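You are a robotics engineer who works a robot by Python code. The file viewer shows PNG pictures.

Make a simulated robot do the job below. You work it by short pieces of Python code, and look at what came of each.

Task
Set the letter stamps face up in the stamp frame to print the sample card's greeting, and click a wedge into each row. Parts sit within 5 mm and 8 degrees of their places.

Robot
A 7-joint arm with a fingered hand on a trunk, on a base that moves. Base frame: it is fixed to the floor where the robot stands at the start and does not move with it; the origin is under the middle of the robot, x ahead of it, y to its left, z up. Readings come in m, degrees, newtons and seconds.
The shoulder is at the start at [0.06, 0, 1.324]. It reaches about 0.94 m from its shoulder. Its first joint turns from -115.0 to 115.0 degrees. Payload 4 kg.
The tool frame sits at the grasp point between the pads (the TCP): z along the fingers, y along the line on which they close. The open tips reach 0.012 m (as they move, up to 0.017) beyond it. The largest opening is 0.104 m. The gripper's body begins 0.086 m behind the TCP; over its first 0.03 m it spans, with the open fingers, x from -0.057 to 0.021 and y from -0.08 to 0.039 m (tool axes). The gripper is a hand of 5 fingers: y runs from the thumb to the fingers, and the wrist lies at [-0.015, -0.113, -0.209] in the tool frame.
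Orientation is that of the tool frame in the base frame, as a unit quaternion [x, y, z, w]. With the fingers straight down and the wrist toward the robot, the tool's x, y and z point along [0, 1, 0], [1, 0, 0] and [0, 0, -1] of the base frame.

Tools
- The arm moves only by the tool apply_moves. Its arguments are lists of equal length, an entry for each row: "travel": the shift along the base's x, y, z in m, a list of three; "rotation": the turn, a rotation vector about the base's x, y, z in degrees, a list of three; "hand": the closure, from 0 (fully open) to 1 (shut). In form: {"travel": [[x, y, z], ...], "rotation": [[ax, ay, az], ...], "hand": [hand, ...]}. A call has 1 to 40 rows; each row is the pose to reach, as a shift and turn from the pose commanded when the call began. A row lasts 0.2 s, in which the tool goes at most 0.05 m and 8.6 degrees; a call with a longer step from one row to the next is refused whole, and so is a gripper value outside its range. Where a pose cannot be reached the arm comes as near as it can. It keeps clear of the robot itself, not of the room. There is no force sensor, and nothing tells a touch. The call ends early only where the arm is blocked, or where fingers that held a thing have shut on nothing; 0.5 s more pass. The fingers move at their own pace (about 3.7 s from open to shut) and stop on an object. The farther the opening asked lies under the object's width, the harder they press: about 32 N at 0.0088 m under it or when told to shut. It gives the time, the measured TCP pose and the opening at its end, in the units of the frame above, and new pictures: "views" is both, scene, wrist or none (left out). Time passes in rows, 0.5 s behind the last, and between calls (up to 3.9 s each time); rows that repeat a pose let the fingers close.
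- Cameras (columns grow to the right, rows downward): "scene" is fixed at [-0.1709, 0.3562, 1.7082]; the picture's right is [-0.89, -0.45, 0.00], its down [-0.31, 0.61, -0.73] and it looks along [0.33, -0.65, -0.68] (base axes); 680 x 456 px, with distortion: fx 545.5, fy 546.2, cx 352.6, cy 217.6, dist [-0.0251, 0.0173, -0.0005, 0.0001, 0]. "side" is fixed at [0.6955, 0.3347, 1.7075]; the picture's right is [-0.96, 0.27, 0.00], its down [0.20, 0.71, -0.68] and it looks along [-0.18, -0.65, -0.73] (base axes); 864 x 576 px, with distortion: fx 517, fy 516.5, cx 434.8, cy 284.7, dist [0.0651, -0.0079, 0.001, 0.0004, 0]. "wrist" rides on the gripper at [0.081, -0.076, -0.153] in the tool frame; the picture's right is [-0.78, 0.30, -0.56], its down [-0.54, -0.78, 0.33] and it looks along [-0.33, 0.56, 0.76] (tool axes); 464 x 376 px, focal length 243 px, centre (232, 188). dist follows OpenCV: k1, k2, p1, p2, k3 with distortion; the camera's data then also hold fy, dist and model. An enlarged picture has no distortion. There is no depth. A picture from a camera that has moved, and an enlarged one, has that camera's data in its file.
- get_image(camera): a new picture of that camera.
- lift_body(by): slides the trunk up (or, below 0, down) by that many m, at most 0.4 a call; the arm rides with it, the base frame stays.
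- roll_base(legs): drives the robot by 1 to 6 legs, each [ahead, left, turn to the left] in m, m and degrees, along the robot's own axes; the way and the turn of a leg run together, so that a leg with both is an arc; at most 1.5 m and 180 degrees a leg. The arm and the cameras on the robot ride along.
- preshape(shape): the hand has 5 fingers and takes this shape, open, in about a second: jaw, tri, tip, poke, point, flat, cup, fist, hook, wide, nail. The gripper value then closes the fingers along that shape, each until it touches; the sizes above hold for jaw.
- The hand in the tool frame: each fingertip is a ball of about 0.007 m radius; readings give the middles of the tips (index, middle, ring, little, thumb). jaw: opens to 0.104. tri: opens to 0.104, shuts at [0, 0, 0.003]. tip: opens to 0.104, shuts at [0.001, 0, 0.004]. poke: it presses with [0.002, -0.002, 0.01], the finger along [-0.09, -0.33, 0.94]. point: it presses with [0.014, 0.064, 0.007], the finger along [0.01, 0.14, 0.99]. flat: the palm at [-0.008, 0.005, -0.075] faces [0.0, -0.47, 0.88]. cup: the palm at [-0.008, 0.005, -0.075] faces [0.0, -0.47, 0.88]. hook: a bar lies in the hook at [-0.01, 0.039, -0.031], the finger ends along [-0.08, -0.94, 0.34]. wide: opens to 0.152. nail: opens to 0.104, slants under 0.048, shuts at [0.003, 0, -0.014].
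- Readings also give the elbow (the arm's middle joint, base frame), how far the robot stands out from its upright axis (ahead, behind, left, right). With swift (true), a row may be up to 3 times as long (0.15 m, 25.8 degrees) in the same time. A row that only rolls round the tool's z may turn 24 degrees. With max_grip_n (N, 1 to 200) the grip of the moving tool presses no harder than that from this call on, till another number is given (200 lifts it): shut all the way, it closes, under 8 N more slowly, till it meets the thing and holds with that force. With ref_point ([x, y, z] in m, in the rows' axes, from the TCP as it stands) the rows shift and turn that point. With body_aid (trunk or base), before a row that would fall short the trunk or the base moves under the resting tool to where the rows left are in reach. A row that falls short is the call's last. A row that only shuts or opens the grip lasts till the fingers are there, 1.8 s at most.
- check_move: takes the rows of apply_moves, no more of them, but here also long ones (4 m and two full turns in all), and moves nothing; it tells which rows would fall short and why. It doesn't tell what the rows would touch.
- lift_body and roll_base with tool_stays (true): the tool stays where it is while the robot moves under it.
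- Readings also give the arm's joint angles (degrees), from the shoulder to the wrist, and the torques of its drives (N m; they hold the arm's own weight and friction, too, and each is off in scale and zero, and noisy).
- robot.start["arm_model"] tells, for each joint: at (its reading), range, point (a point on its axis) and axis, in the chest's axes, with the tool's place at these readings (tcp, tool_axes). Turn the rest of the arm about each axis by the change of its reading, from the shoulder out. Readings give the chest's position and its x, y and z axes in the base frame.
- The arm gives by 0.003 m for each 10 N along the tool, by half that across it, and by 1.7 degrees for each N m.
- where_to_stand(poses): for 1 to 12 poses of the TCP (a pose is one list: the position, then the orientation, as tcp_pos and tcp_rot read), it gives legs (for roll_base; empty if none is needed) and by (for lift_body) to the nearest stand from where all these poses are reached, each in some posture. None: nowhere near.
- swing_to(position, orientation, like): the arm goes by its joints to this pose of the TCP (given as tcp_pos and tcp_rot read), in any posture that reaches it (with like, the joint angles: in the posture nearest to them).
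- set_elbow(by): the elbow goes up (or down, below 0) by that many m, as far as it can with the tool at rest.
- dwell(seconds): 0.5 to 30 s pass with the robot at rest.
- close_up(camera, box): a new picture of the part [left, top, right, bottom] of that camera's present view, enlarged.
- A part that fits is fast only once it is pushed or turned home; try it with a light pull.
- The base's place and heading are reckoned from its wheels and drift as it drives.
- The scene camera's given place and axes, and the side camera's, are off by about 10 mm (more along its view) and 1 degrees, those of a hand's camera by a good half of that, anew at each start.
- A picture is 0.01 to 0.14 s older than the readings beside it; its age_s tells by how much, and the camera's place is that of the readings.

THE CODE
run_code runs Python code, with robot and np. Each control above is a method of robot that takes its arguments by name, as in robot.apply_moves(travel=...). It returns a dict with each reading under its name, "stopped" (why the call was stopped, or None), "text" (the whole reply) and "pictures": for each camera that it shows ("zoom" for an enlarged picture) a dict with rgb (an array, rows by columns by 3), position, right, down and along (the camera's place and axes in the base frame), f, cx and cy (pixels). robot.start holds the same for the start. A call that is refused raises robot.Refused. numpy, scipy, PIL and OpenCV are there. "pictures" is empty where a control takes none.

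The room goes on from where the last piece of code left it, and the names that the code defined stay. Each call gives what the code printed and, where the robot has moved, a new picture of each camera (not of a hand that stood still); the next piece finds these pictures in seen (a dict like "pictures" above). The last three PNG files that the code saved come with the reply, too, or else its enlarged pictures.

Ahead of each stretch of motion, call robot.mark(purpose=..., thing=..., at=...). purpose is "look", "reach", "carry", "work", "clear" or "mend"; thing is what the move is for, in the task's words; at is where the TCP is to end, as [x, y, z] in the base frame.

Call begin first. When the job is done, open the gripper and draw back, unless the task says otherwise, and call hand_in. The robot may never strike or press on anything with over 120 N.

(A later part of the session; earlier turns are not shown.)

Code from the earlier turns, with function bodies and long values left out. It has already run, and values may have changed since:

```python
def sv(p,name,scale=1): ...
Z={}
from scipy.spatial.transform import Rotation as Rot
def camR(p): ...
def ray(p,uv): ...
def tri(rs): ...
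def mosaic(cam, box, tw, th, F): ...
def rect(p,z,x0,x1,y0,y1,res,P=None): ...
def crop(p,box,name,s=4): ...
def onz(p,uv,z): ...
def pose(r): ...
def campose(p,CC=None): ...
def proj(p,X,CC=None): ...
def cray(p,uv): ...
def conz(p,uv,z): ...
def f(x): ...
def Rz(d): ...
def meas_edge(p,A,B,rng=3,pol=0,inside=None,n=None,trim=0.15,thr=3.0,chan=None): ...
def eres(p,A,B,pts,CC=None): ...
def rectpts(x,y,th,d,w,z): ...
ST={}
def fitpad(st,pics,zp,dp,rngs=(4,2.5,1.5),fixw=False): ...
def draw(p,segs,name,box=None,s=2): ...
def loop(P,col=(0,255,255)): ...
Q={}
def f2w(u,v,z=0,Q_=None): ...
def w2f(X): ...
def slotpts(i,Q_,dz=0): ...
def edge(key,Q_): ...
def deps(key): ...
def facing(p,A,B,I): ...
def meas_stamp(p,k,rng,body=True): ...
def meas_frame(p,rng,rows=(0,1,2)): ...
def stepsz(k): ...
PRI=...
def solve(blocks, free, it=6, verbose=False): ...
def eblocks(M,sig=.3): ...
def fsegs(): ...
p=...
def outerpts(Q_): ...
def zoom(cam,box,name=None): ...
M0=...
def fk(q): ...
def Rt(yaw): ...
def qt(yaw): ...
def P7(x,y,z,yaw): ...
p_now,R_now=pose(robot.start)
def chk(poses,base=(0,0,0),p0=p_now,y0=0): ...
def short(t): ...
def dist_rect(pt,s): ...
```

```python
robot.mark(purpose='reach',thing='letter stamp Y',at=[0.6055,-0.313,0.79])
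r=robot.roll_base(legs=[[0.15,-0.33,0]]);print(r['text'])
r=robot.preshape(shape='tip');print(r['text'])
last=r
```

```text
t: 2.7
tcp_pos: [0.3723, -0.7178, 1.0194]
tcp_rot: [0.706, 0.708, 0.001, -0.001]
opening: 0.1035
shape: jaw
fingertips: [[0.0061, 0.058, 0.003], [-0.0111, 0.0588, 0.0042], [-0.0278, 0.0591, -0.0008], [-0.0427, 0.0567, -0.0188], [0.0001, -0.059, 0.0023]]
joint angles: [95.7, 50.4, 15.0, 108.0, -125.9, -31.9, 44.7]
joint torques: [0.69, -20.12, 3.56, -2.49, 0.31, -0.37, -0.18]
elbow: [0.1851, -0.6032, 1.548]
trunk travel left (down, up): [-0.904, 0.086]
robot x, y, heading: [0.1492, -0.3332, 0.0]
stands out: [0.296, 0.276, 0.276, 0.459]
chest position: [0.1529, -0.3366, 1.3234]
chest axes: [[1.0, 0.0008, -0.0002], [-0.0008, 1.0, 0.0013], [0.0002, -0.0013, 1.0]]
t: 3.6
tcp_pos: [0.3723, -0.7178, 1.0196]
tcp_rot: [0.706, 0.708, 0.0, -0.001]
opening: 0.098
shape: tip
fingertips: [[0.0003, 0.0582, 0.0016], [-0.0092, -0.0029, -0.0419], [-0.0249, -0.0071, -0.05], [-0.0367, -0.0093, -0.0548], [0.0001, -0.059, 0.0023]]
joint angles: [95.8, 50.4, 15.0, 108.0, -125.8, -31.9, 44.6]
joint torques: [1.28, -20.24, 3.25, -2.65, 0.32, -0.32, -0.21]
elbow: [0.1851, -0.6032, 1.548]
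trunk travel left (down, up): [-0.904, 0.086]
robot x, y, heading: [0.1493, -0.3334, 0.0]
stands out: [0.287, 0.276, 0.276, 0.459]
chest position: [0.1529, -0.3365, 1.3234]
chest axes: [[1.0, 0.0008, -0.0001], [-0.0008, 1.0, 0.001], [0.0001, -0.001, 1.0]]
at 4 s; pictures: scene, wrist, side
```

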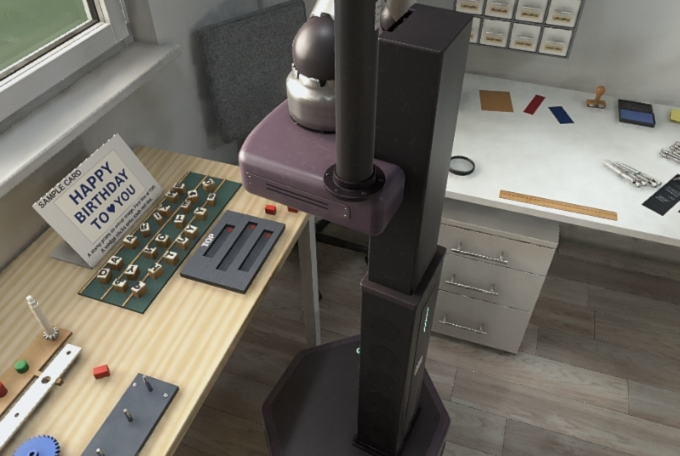

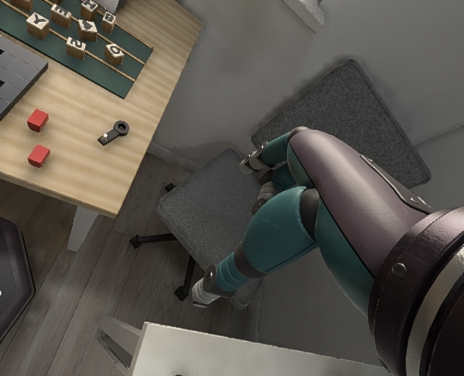

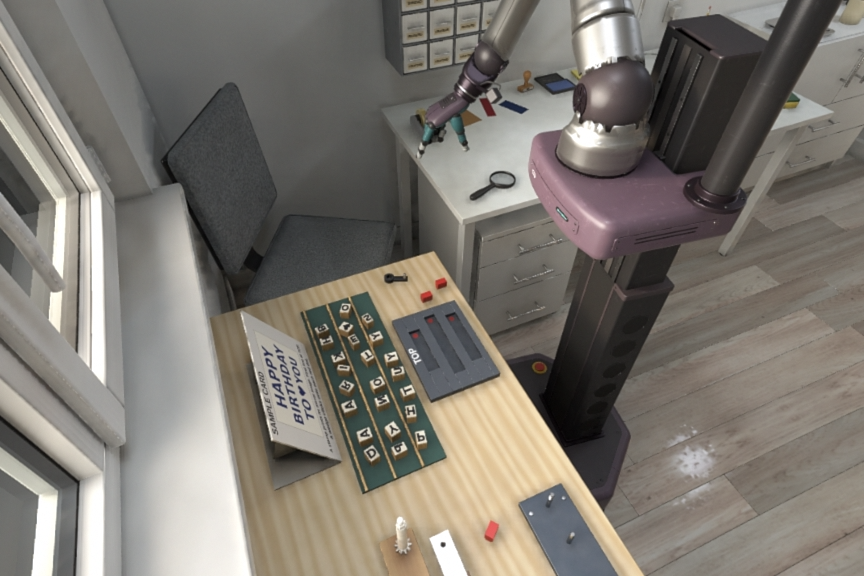

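```python
from scipy.interpolate import PchipInterpolator
WP=[]  # wrist pictures with readings
def wshot(r,box=[0,0,464,376],zf=4):
    p=mosaic('wrist',box,464/zf,376/zf,242.7*zf); p['tcp']=pose(r); p['tips']=np.array(r['fingertips']); p['cmd']=(cmd['p'].copy(),cmd['yaw']); WP.append(p); return p
cmd={'p':np.array(last['tcp_pos'],float),'yaw':0.,'h':0.}
Rn=pose(last)[1]; cmd['yaw']=float(np.degrees(np.arctan2(Rn[1,1],Rn[0,1])))
print(cmd)
wshot(last,[0,0,190,170])
Z['scene1']=mosaic('scene',[160,190,310,300],113,76,3250)
LOG=[]
def send(rows,check=False,**kw):
    # rows: (pos,yaw,hand), absolute
    global last
    assert len(rows)<=40,len(rows)
    a=dict(travel=[[float(v) for v in np.array(p)-cmd['p']] for p,y,h in rows],rotation=[[0.,0.,float(y-cmd['yaw'])] for p,y,h in rows],hand=[float(h) for p,y,h in rows])
    c=robot.check_move(**a)['text']
    if check: return c
    assert c.startswith('every row'),c
    r=robot.apply_moves(**a,**kw); last=r
    cmd.update(p=np.array(rows[-1][0],float),yaw=float(rows[-1][1]),h=float(rows[-1][2]))
    LOG.append((cmd['p'].copy(),cmd['yaw'],cmd['h'],r))
    p,R=pose(r); T=np.array(r['fingertips'])
    print('t',r['t'],'tcp',p,'err mm',np.round((p-cmd['p'])*1000,1),'rot err',np.round(Rot.from_matrix(R@Rt(cmd['yaw']).T).as_rotvec(degrees=True),2),'open',r['opening'],'tips',T[0],T[4],'q',r['joint angles'],'STOP '+str(r['stopped']) if r['stopped'] else '')
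    return r
def path(wps,yaw=None,h=None,v=0.04,w=8.0,yspan=(0,1),hspan=(0,.5),blend=0.02,p0=None,y0=None,h0=None):
    p0=cmd['p'] if p0 is None else np.array(p0); y0=cmd['yaw'] if y0 is None else y0; h0=cmd['h'] if h0 is None else h0
    yaw=y0 if yaw is None else yaw; h=h0 if h is None else h
    P=[p0]+[np.array(q,float) for q in wps]; D=[P[0]]
    for i in range(1,len(P)-1):
        a,b,c=P[i-1],P[i],P[i+1]; la,lc=np.linalg.norm(b-a),np.linalg.norm(c-b)
        s=b+(a-b)/la*min(blend,la*.5); e=b+(c-b)/lc*min(blend,lc*.5)
        D+=list(np.linspace(D[-1],s,30)[1:])+[(1-t)**2*s+2*t*(1-t)*b+t*t*e for t in np.linspace(0,1,15)[1:]]
    D+=list(np.linspace(D[-1],P[-1],30)[1:]); D=np.array(D)
    s=np.r_[0,np.cumsum(np.linalg.norm(np.diff(D,axis=0),axis=1)+1e-9)]; f=s/s[-1]
    Y=y0+(yaw-y0)*np.clip((f-yspan[0])/(yspan[1]-yspan[0]),0,1)
    vv=np.minimum(v,np.sqrt(0.004**2+2*0.010*np.minimum(s,s[-1]-s)))
    dt=np.maximum(np.diff(s)/((vv[1:]+vv[:-1])/2),np.abs(np.diff(Y))/w); T=np.r_[0,np.cumsum(dt)]
    n=max(1,int(np.ceil(T[-1]))); tt=np.linspace(0,T[-1],n+1)[1:]
    ff=np.interp(tt,T,f)
    return [(np.array([np.interp(t,T,D[:,k]) for k in range(3)]),np.interp(t,T,Y),h0+(h-h0)*np.clip((q-hspan[0])/(hspan[1]-hspan[0]),0,1)) for t,q in zip(tt,ff)]
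s=Q['Y2']
rows=path([[.56,-.50,.96],[s[0]-.005,s[1]-.02,.875]],yaw=s[2],h=.64,blend=.12,hspan=(0,.8));print(len(rows))
r=send(rows)
p=wshot(r);sv(p,'a.png',.7)
```

```text
{'p': array([ 0.3723, -0.7178,  1.0196]), 'yaw': 0.16213861770686727, 'h': 0.0}
16
Traceback (most recent call last):
  File "code18", line 44, in <module>
    r=send(rows)
  File "code18", line 19, in send
    assert c.startswith('every row'),c
           ~~~~~~~~~~~~^^^^^^^^^^^^^
AssertionError: would fall short: row 15, 16 (row 15: the arm would meet the robot's body; short by 0.009 m and 0.0 degrees; another posture of the arm reaches the last pose; with body_aid the robot looks for a place from which the rows are in reach)
fingertips at the last pose, as now bent (base frame): [[0.658, -0.329, 0.874], [0.597, -0.34, 0.923], [0.595, -0.357, 0.931], [0.594, -0.369, 0.938], [0.541, -0.334, 0.874]]
at 11 s; pictures: scene, wrist, side, 102_zoom.png, 103_zoom.png, 104_zoom.png
```

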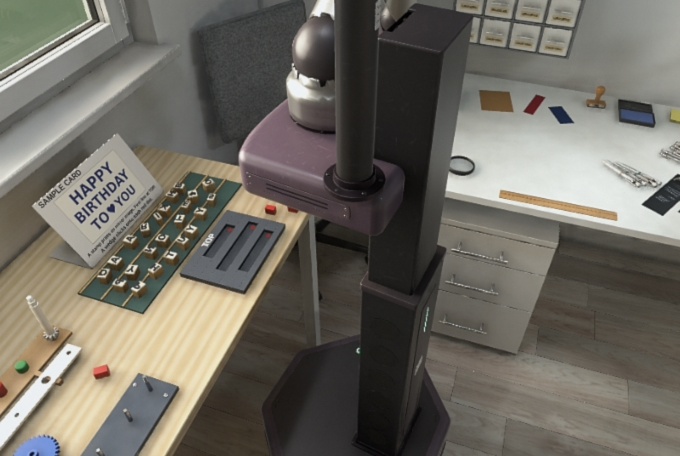

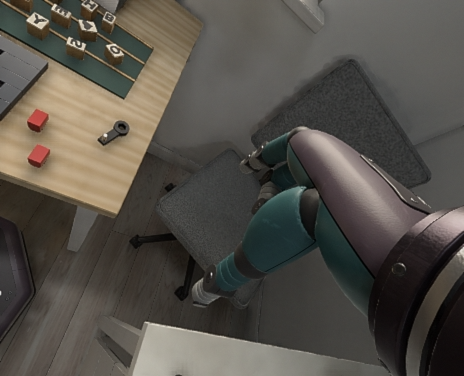

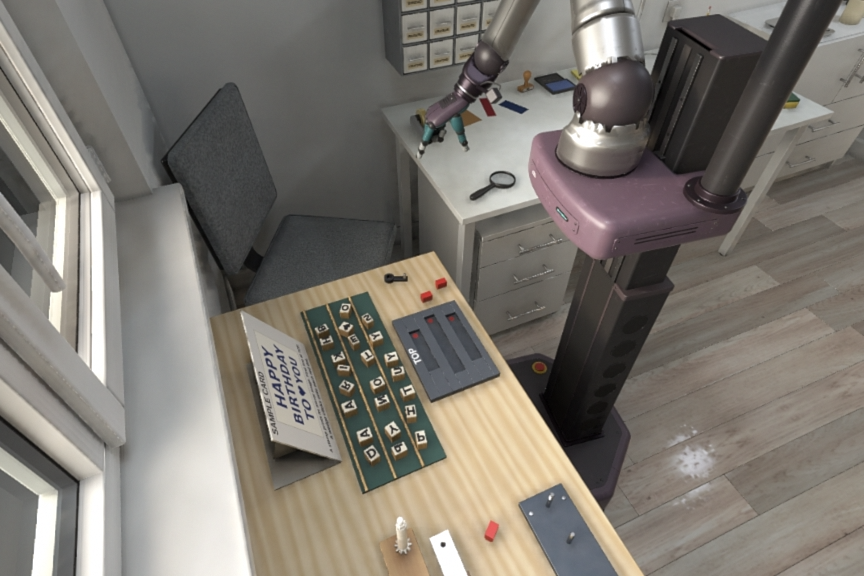

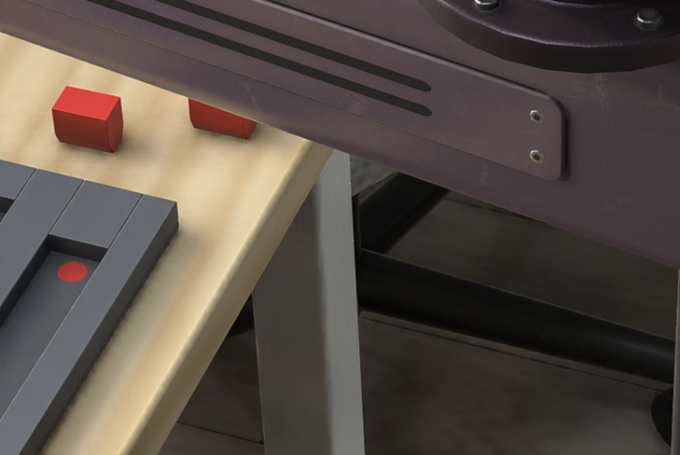

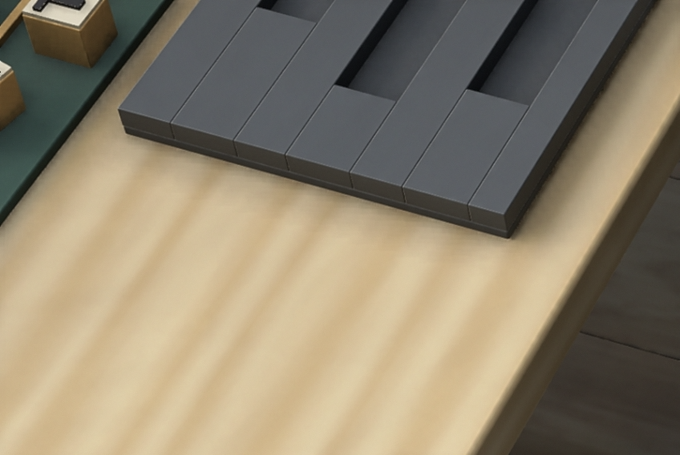

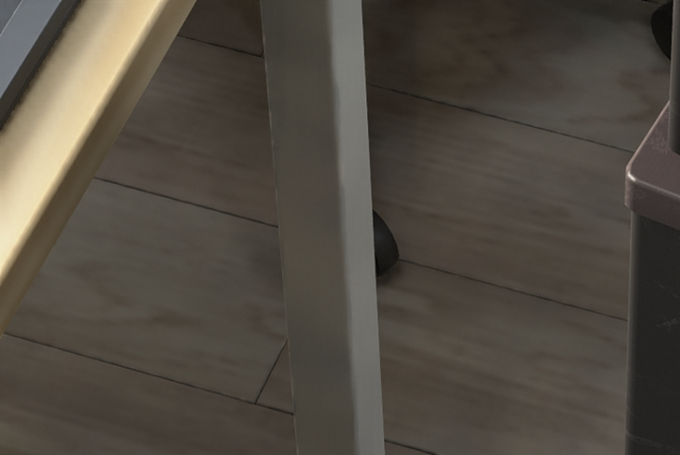

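```python
def ck(rows):
    try: return short(send(rows,check=True))
    except Exception as e: return repr(e)[:200]
for mid,end in [([.56,-.50,.96],[.6,-.333,.875]),([.56,-.50,.96],[.6,-.333,.85]),([.56,-.50,.9],[.6,-.333,.85]),([.6,-.55,.9],[.6,-.333,.85]),([.6,-.55,.96],[.627,-.38,.86]),([.5,-.55,.88],[.6,-.333,.83])]:
    print(mid,end,ck(path([mid,end],yaw=2.6,h=.64,blend=.12)))
for z in (.8,.83,.86,.9,.95):
    print(z,ck([([.56,-.5,.96],2,.6),([.6,-.333,z],2.6,.6)]))
base=path([[.56,-.50,.9],[.6,-.313,.83]],yaw=2.6,h=.64,blend=.12)
for u,v in [(.0486,.047),(0,.07),(-.0486,.06),(-.0486,0),(-.0486,-.06),(0,-.07)]:
    rows=base+path([f2w(u,v,.05),f2w(u,v,.01)],yaw=8.8,p0=base[-1][0],y0=2.6,h0=.64)
    print(u,v,len(rows),ck(rows))
```

```text
[0.56, -0.5, 0.96] [0.6, -0.333, 0.875] would fall short: row 15, 16 (row 15: the arm would meet the robot's body; short by 0.003 m and 0.0 degrees; another posture of the arm reaches the last pose; with body_a
[0.56, -0.5, 0.96] [0.6, -0.333, 0.85] would fall short: row 14, 15, 16 (row 14: the arm would meet the robot's body; short by 0.013 m and 0.0 degrees; another posture of the arm reaches the last pose; with bo
[0.56, -0.5, 0.9] [0.6, -0.333, 0.85] would fall short: row 14, 15, 16 (row 14: the arm would meet the robot's body; short by 0.026 m and 0.0 degrees; another posture of the arm reaches the last pose; with bo
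[0.6, -0.55, 0.9] [0.6, -0.333, 0.85] would fall short: row 15, 16, 17 (row 15: the arm would meet the robot's body; short by 0.017 m and 0.0 degrees; another posture of the arm reaches the last pose; with bo
[0.6, -0.55, 0.96] [0.627, -0.38, 0.86] every row is in reach
[0.5, -0.55, 0.88] [0.6, -0.333, 0.83] would fall short: row 12, 13, 14, 15, 16 (row 12: the arm would meet the robot's body; short by 0.02 m and 0.0 degrees; another posture of the arm reaches the last pose; 
0.8 every row is in reach
0.83 every row is in reach
0.86 every row is in reach
0.9 every row is in reach
0.95 every row is in reach
0.0486 0.047 24 would fall short: row 13, 14, 15, 16, 17, 18, 19, 20, 21, 22, 23, 24 (row 13: the arm would meet the robot's body; short by 0.006 m and 0.0 degrees; another posture of th
0 0.07 25 would fall short: row 13, 14, 15, 16, 17, 18, 19, 20, 21, 22, 23, 24, 25 (row 13: the arm would meet the robot's body; short by 0.006 m and 0.0 degrees; another posture o
-0.0486 0.06 26 would fall short: row 13, 14, 15, 16, 17, 18, 19, 20, 21, 22, 23, 24, 25, 26 (row 13: the arm would meet the robot's body; short by 0.006 m and 0.0 degrees; another postu
-0.0486 0 26 would fall short: row 13, 14, 15, 16, 17, 18, 19, 20, 21, 22, 23, 24, 25, 26 (row 13: the arm would meet the robot's body; short by 0.006 m and 0.0 degrees; another postu
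-0.0486 -0.06 26 would fall short: row 13, 14, 15, 16, 17, 18, 19, 20, 21, 22, 23, 24, 25, 26 (row 13: the arm would meet the robot's body; short by 0.006 m and 0.0 degrees; another postu
0 -0.07 25 would fall short: row 13, 14, 15, 16, 17, 18, 19, 20, 21, 22, 23, 24, 25 (row 13: the arm would meet the robot's body; short by 0.006 m and 0.0 degrees; another posture o
at 19 s; pictures: scene, wrist, side
```

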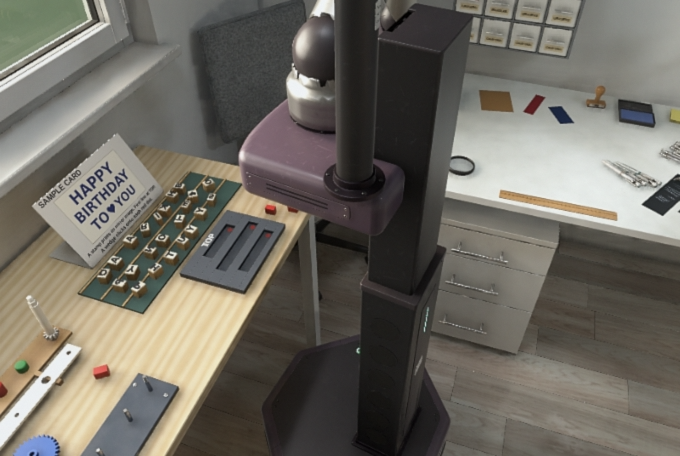

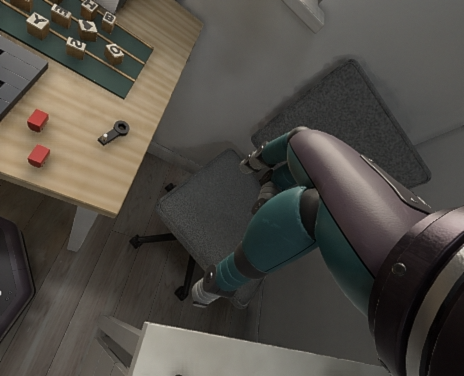

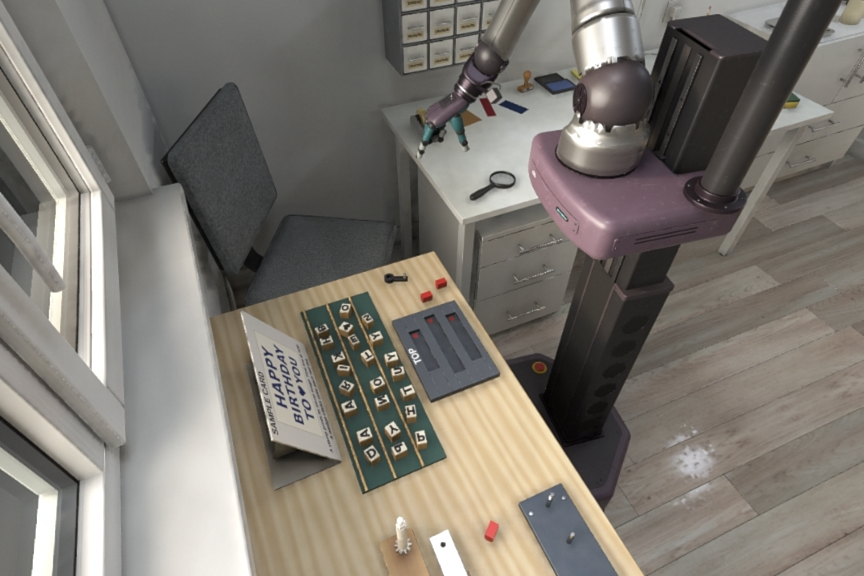

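```python
def jac(q):
    p,R,_=fk(q);J=np.zeros((6,7))
    for i in range(7):
        d=q.copy();d[i]+=.01;p2,R2,_=fk(d)
        J[:3,i]=(p2-p)/np.radians(.01);J[3:,i]=Rot.from_matrix(R2@R.T).as_rotvec()/np.radians(.01)
    return J
def ik(q,p,R,chest):
    q=np.array(q,float)
    for _ in range(20):
        pc,Rc,_=fk(q); e=np.r_[p-chest-pc,Rot.from_matrix(R@Rc.T).as_rotvec()]
        if np.linalg.norm(e)<1e-4: break
        J=jac(q); q+=np.degrees(J.T@np.linalg.solve(J@J.T+1e-5*np.eye(6),e*min(1,.15/np.linalg.norm(e))))
    return q
def sim(rows,q=None):
    q=np.array(last['joint angles'] if q is None else q); ch=np.array(last['chest position'])
    for p,y,h in rows:
        q=ik(q,np.array(p),Rt(y),ch); pts=fk(q)[2]; print(np.round(p,3),np.round(q),'elbow',np.round(pts[3],2),'wrist',np.round(pts[5],2))
    return q
sim(path([[.56,-.50,.96],[.6,-.333,.85]],yaw=2.6,h=.64,blend=.12))
for h in (0,.64):
  for rows in [path([[.62,-.55,1.0],[.66,-.35,.95],[.6055,-.313,.84]],yaw=2.6,h=h,blend=.12),[([.56,-.5,.96],2,h),([.6,-.333,.85],2.6,h),([.6,-.313,.85],2.6,h),([.6,-.25,.85],2.6,h)],[(p,2,h) for p in np.linspace(cmd['p'],[.56,-.5,.96],8)[1:]]+[(p,2.6,h) for p in np.linspace([.56,-.5,.96],[.6,-.313,.85],8)[1:]]]:
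    print(h,len(rows),ck(rows))
```

```text
[ 0.378 -0.711  1.018] [  96.   51.   16.  109. -125.  -31.   44.] elbow [ 0.03 -0.27  0.22] wrist [ 0.11 -0.39 -0.1 ]
[ 0.389 -0.698  1.014] [  96.   51.   18.  111. -123.  -28.   42.] elbow [ 0.03 -0.27  0.22] wrist [ 0.12 -0.38 -0.1 ]
[ 0.407 -0.678  1.009] [  96.   52.   22.  114. -119.  -23.   39.] elbow [ 0.03 -0.27  0.22] wrist [ 0.14 -0.36 -0.11]
[ 0.43  -0.651  1.001] [  97.   55.   28.  117. -114.  -15.   33.] elbow [ 0.02 -0.28  0.2 ] wrist [ 0.16 -0.33 -0.11]
[ 0.455 -0.622  0.993] [ 103.   61.   40.  120. -106.   -3.   23.] elbow [-0.01 -0.3   0.17] wrist [ 0.19 -0.3  -0.12]
[ 0.48  -0.593  0.985] [ 113.   79.   57.  122. -111.   20.   18.] elbow [-0.07 -0.32  0.07] wrist [ 0.21 -0.27 -0.13]
[ 0.504 -0.564  0.977] [ 111.   86.   60.  123. -122.   28.   27.] elbow [-0.06 -0.33  0.02] wrist [ 0.24 -0.24 -0.14]
[ 0.526 -0.534  0.966] [ 107.   93.   61.  124. -131.   35.   33.] elbow [-0.04 -0.33 -0.02] wrist [ 0.26 -0.21 -0.15]
[ 0.545 -0.503  0.953] [ 103.  100.   62.  124. -138.   41.   38.] elbow [-0.02 -0.33 -0.06] wrist [ 0.28 -0.18 -0.16]
[ 0.561 -0.471  0.937] [  99.  106.   61.  123. -144.   46.   42.] elbow [ 0.01 -0.33 -0.09] wrist [ 0.3  -0.15 -0.18]
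[ 0.574 -0.439  0.919] [  95.  111.   61.  122. -150.   50.   46.] elbow [ 0.03 -0.32 -0.13] wrist [ 0.31 -0.12 -0.19]
[ 0.582 -0.407  0.899] [  92.  117.   59.  121. -156.   53.   49.] elbow [ 0.05 -0.31 -0.16] wrist [ 0.32 -0.09 -0.22]
[ 0.589 -0.377  0.879] [  88.  122.   58.  118. -161.   56.   51.] elbow [ 0.07 -0.29 -0.19] wrist [ 0.32 -0.06 -0.23]
[ 0.595 -0.355  0.864] [  86.  126.   58.  116. -165.   57.   52.] elbow [ 0.08 -0.28 -0.21] wrist [ 0.33 -0.04 -0.25]
[ 0.598 -0.34   0.855] [  84.  128.   58.  115. -167.   58.   53.] elbow [ 0.09 -0.27 -0.22] wrist [ 0.33 -0.02 -0.26]
[ 0.6   -0.333  0.85 ] [  83.  130.   58.  114. -168.   58.   53.] elbow [ 0.09 -0.27 -0.22] wrist [ 0.33 -0.02 -0.26]
0 19 every row is in reach
0 4 every row is in reach
0 14 every row is in reach
0.64 19 would fall short: row 17, 18, 19 (row 17: joint 5 at its end (1 is at the shoulder); short by 0.004 m and 0.0 degrees; another posture of the arm reaches the last pose; w
0.64 4 every row is in reach
0.64 14 every row is in reach
at 23 s; pictures: scene, wrist, side
```

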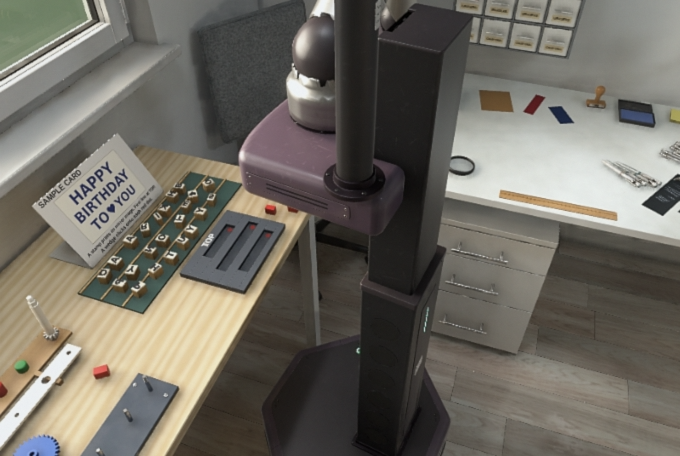

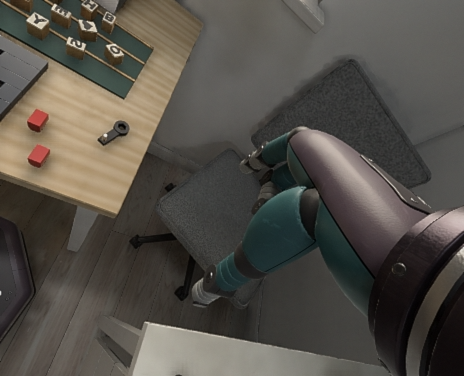

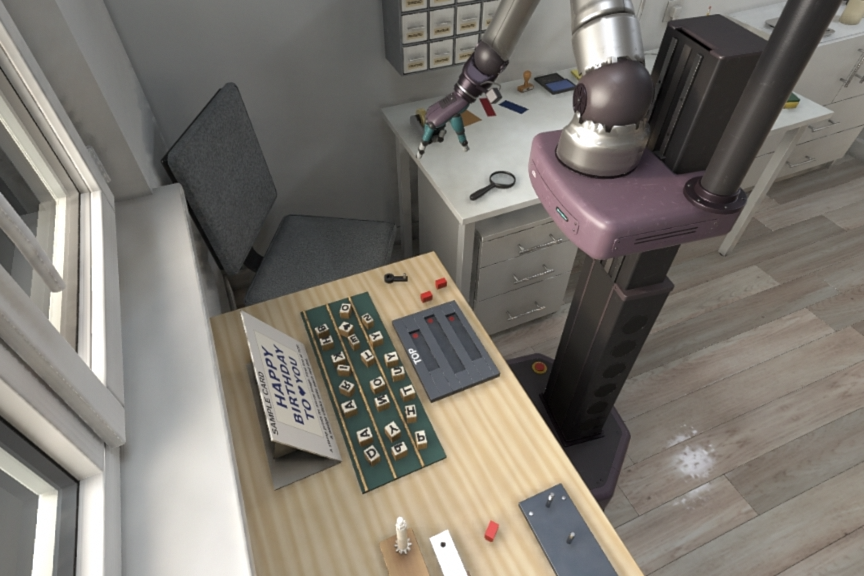

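```python
ch=np.array(last['chest position']); s=Q['Y2']; tgt=np.array([s[0],s[1]-.01,.88])
qg=ik([0,80,0,113,0,-50,0],tgt,Rt(s[2]),ch);print(qg)
qa=np.array(last['joint angles'])
pp=np.array([fk(qa+(qg-qa)*t)[0]+ch for t in np.linspace(0,1,9)]);print(pp)
assert pp[:,0].max()<.68 and pp[:,2].min()>.86
r=robot.swing_to(position=[float(v) for v in tgt],orientation=qt(s[2]),like=[float(v) for v in qg]);print(r['text']);last=r
cmd.update(p=tgt.copy(),yaw=float(s[2]))
p=wshot(r);sv(p,'a.png',.7)
```

```text
[  1.00347  71.36565  -0.50256 117.13029  -3.77308 -45.50431  -0.05184]
[[ 0.37233 -0.71831  1.02104]
 [ 0.45659 -0.67194  1.01074]
 [ 0.52519 -0.61742  0.99946]
 [ 0.57727 -0.5586   0.98547]
 [ 0.61256 -0.49908  0.96789]
 [ 0.63136 -0.44244  0.94687]
 [ 0.6348  -0.39217  0.92366]
 [ 0.62503 -0.35149  0.90043]
 [ 0.60538 -0.32282  0.88003]]
t: 29.2
tcp_pos: [0.6064, -0.3233, 0.8806]
tcp_rot: [0.69, 0.724, -0.001, -0.002]
opening: 0.0979
shape: tip
fingertips: [[0.0003, 0.0582, 0.0016], [-0.0093, -0.0043, -0.0469], [-0.0257, -0.0074, -0.0544], [-0.037, -0.0079, -0.0622], [0.0002, -0.0595, 0.0017]]
joint angles: [2.0, 71.3, -0.1, 117.1, -4.1, -45.3, -0.7]
joint torques: [1.31, -21.22, 1.04, 1.9, -0.13, -0.71, -0.18]
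elbow: [0.5422, -0.3455, 1.4372]
trunk travel left (down, up): [-0.904, 0.086]
robot x, y, heading: [0.1493, -0.3334, 0.0]
stands out: [0.52, 0.276, 0.276, 0.276]
chest position: [0.1548, -0.3329, 1.3237]
chest axes: [[1.0, 0.0008, -0.0017], [-0.0008, 1.0, -0.0006], [0.0017, 0.0006, 1.0]]
at 42 s; pictures: scene, wrist, side, a.png
```

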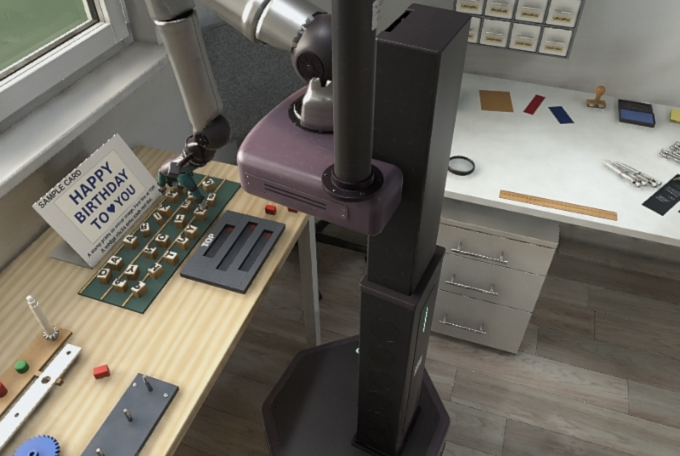

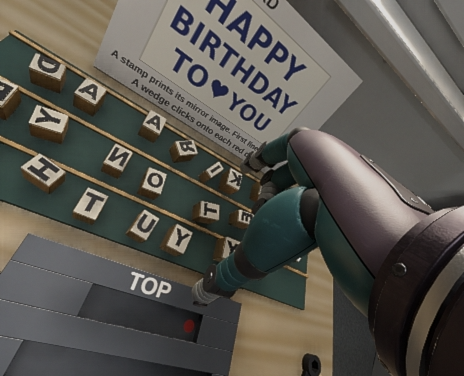

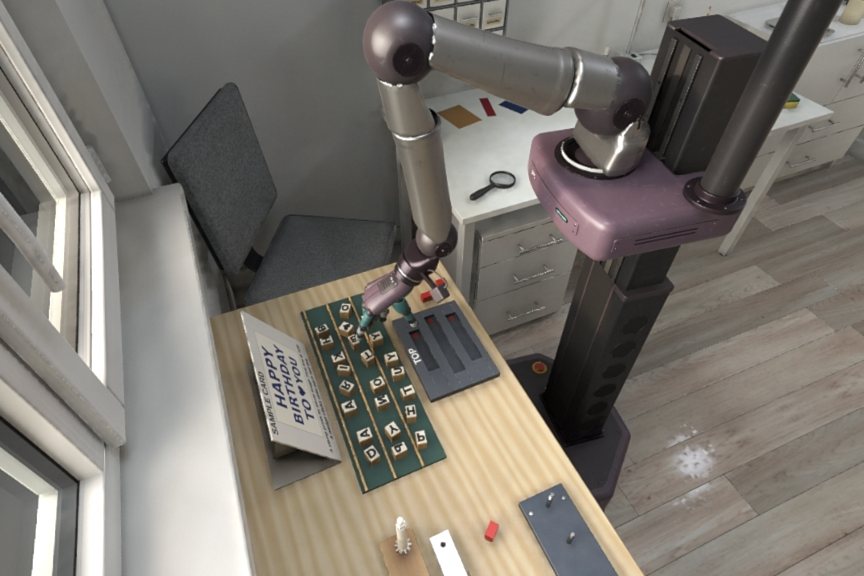

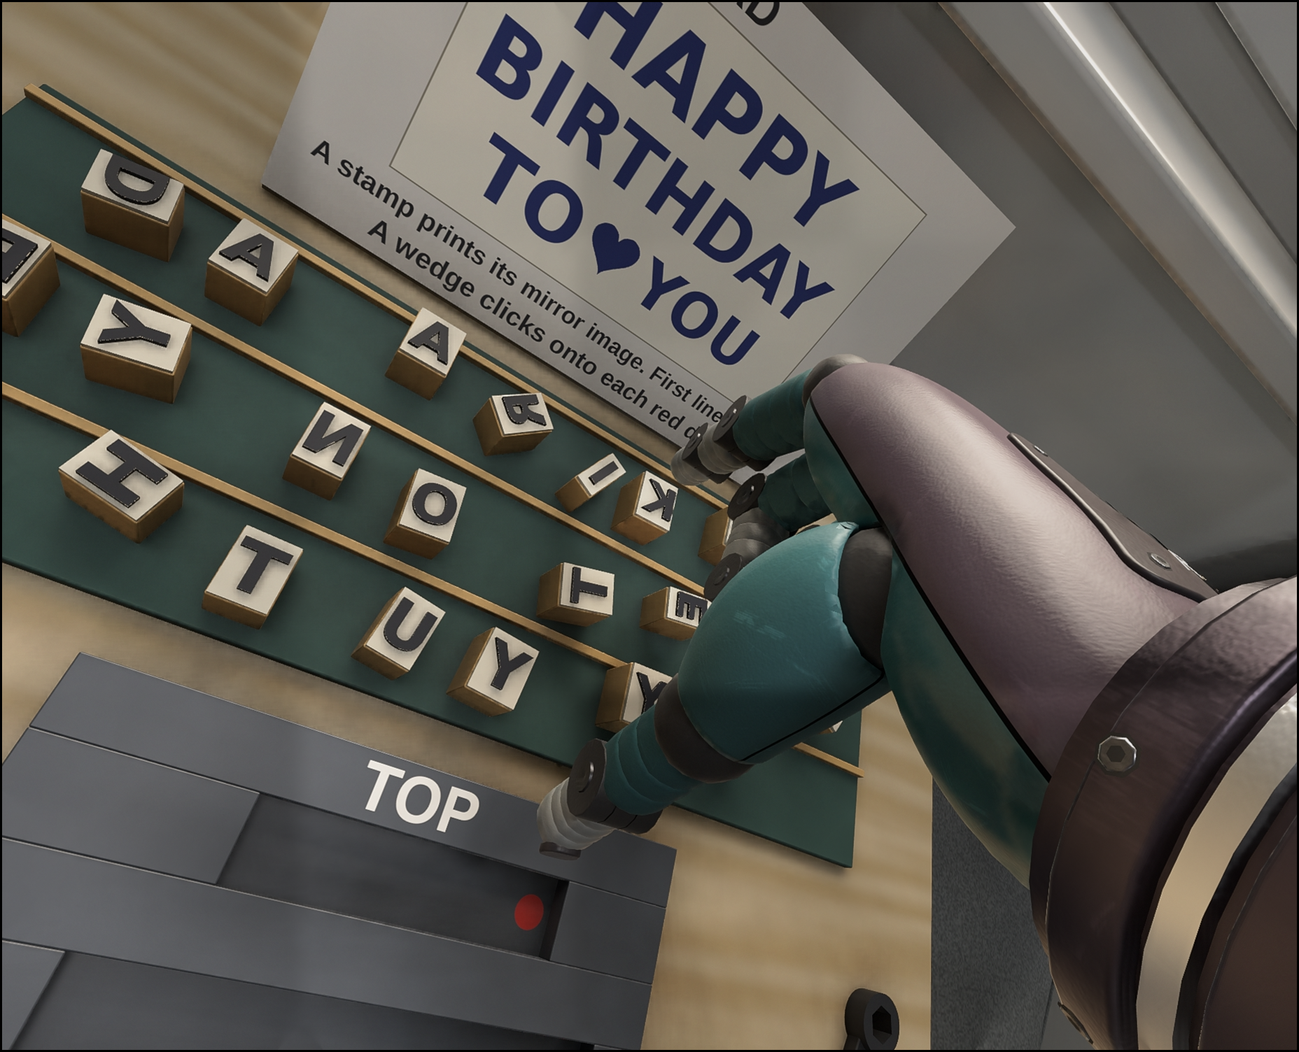

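```python
def campose(p,CC=None):
    CC=CC or Q
    c=CC[p['cam']]
    if '_R' not in p: p['_R']=camR(p)
    R=p['_R']; o=np.array(p['position'])+R@c[:3]; R=R@Rot.from_rotvec(c[3:]).as_matrix()
    if 'own' in p:   # true tool pose = reading shifted by d[:3] and turned by d[3:] about the TCP
        d=CC[p['own']]; dR=Rot.from_rotvec(d[3:]).as_matrix(); t=p['tcp'][0]
        o=t+d[:3]+dR@(o-t); R=dR@R
    return o,R
def own(p,sp=.0004,sr=.12):
    n='own%d'%len([k for k in Q if k.startswith('own')]); p['own']=n; Q[n]=np.zeros(6); PRI[n]=(np.zeros(6),np.r_[np.ones(3)*sp,np.ones(3)*np.radians(sr)]); return n
Z['wrist0']['tcp']=pose(robot.start); own(Z['wrist0'],np.array([.004,.004,.0004]),np.array([.12,.12,.3]))
for p in WP: own(p)
def allsegs(keys=None):
    sg=fsegs()
    for k in (keys or ST): sg+=loop(rectpts(*Q[k][:3],Q['G'][1],Q[k][3],Q['G'][0]),(255,0,0))
    return sg
def ball(p,X,rad=.007,col=(0,255,0)):
    o,_=campose(p); v=X-o; v/=np.linalg.norm(v); a=np.cross(v,[0.1,0.2,1]);a/=np.linalg.norm(a);b=np.cross(v,a)
    return loop([X+rad*(a*np.cos(t)+b*np.sin(t)) for t in np.linspace(0,2*np.pi,25)[:-1]],col)
def tipsw(r):
    p,R=pose(r); T=np.array(r['fingertips']); return p+R@T[0],p+R@T[4]
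def full(p): return [0,0,p['rgb'].shape[1],p['rgb'].shape[0]]
p=WP[1];ti,tt=tipsw(last)
draw(p,allsegs()+ball(p,ti)+ball(p,tt),'a.png',[0,150,1300,1500],1)
draw(WP[0],allsegs(['B','H1','HE','E','S','O2','Y3']),'b.png',full(WP[0]),1.3)
```

```text
at 42 s; pictures: a.png, b.png
```

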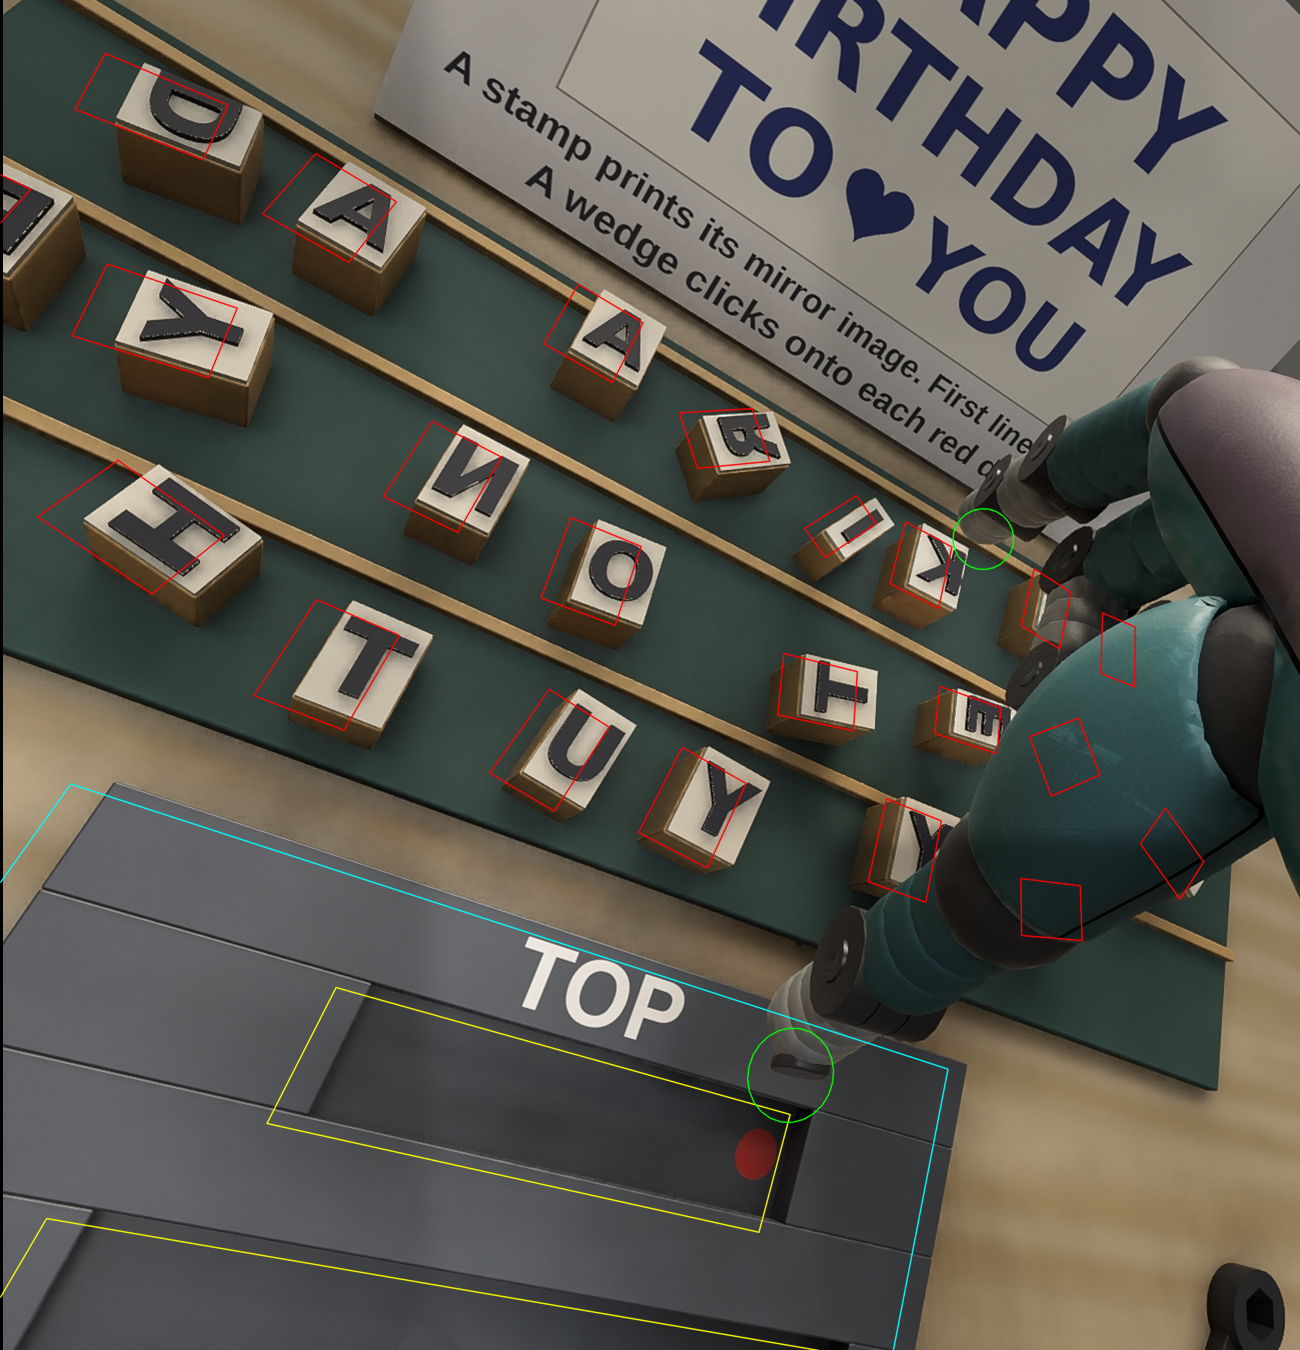

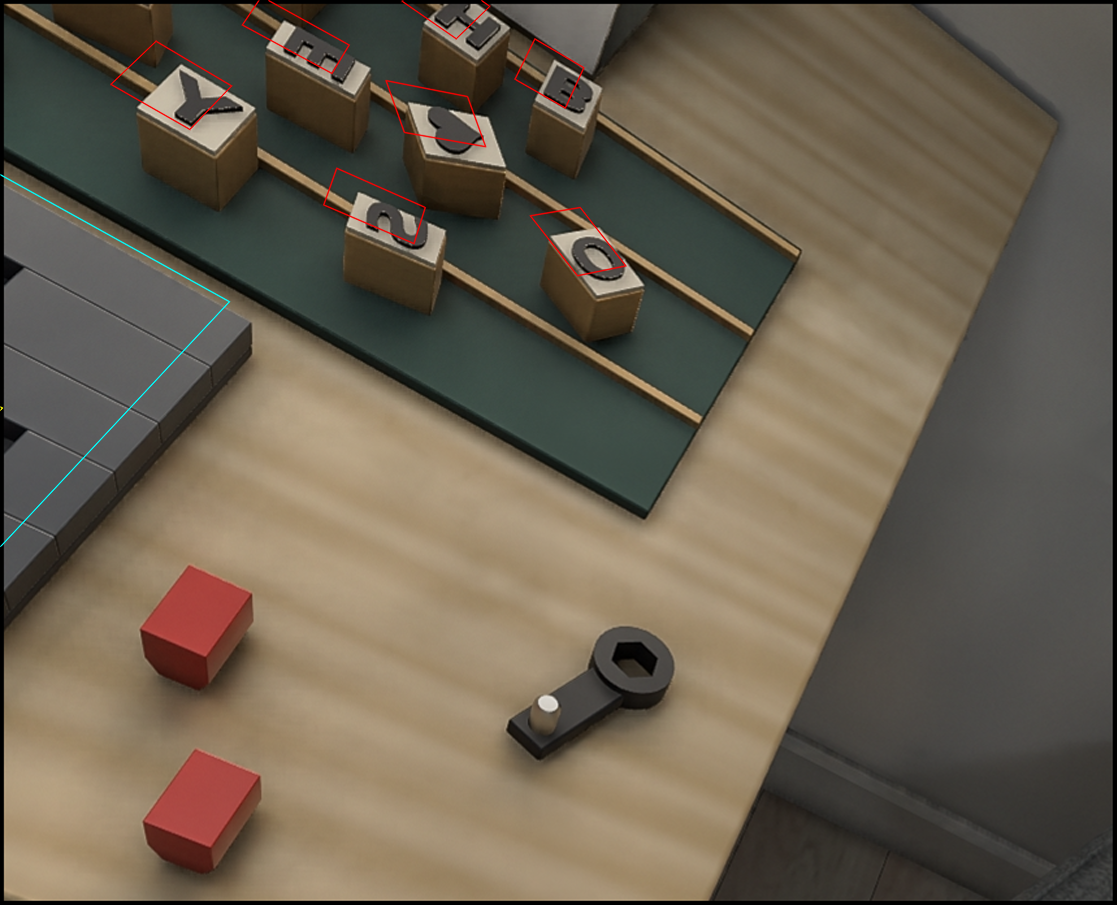

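```python
def corner_block(p,k,uv,off):
    P=rectpts(*Q[k][:3],Q['G'][1],Q[k][3],Q['G'][0]); i=int(np.argmin(np.linalg.norm(proj(p,P)+off-uv,axis=1)))
    return (lambda Q_:(proj(p,edge(('pad',k,i),Q_)[0],Q_)-uv)/1.0,[k,'G','wrist',p['own']],False)
B=[]
for k,uv,off in [('Y1',(149,271),(40,8)),('H2',(84,522),(42,5)),('T2',(355,601),(38,2)),('Y2',(769,768),(25,0)),('I',(878,498),(20,2)),('A2',(604,290),(25,6)),('T1',(876,661),(20,0)),('U',(586,808),(30,0))]:
    B.append(corner_block(WP[1],k,np.array(uv)+[0,150],np.array(off)))
for k,uv in [('Y3',(181,66)),('Y3',(138,108)),('S',(359,193)),('O2',(642,286)),('B',(555,60)),('HE',(408,102))]:
    B.append(corner_block(WP[0],k,np.array(uv)/1.3,np.array([17,17])))
def tipblock(p,r,i,uv,sig,ownp):
    t,R=pose(r);T=np.array(r['fingertips'][i]);n=ownp['own']
    def fn(Q_):
        d=Q_[n]; X=t+d[:3]+Rot.from_rotvec(d[3:]).as_matrix()@R@T
        return (proj(p,X,Q_)-uv)/sig
    return (fn,[p['cam'],n],False)
r1=last
TB=[tipblock(WP[1],r1,0,np.array([990,664]),4,WP[1]),tipblock(WP[1],r1,4,np.array([808,1175]),6,WP[1])]
e,sd=solve(eblocks(M0)+B+TB,list(Q),it=5)
vis1=['D','A1','Y1','H2','T2','N','O1','A2','R','I','K','T1','U','Y2']; vis0=['B','HE','E','S','O2','Y3']
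M0+=[m for m in meas_frame(Z['scene1'],1.5) if len(m[2])>3]
for rng in (5,2.5):
    MW=[]
    for p,vs in ((WP[0],vis0),(WP[1],vis1)):
        MW+=[m for m in meas_frame(p,rng) if len(m[2])>3]
        for k in vs: MW+=meas_stamp(p,k,rng)
    e,sd=solve(eblocks(M0)+eblocks(MW,.5)+TB,list(Q),it=4);print(e)
def rep():
    for k in Q:
        if k not in ST: print(k,Q[k],sd[k] if k in('FP','wrist') else '')
rep()
p=WP[1]
draw(p,allsegs()+ball(p,ti)+ball(p,tt),'a.png',[400,500,1200,1420],1.5)
za=zoom('side',[335,275,455,355]);zb=zoom('scene',[135,145,235,212])
draw(za,ball(za,ti)+ball(za,tt),'b.png',[100,150,700,520],2.4);draw(zb,ball(zb,ti)+ball(zb,tt),'c.png',[80,150,560,450],2.8)
```

```text
0.4513846411173415
0.45029432684396725
G [0.78873 0.02514 0.00049 0.76548] 
FP [ 0.47822 -0.33774  8.22801  0.77359] [0.00111 0.00108 0.07401 0.00189]
FD [ 0.0273   0.049    0.11729  0.17098  0.14221  0.08517 -0.07755  0.22902  0.00962  0.00843] 
side [-0.00115 -0.00188 -0.00468  0.00956  0.00676 -0.00418] 
scene [-0.00585  0.0094  -0.00524  0.01147  0.0123  -0.00322] 
wrist [ 0.0021   0.00665 -0.00732 -0.01471 -0.00017  0.00244] [0.00071 0.0008  0.00209 0.00143 0.00127 0.00157]
own0 [ 0.00024 -0.00299  0.00068 -0.00017  0.00165 -0.00285] 
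own1 [ 0.00028  0.00013  0.00005  0.00017 -0.00122  0.00116] 
own2 [-0.0003  -0.00014 -0.00072 -0.00009  0.00055 -0.0018 ]
at 45 s; pictures: a.png, b.png, c.png
```

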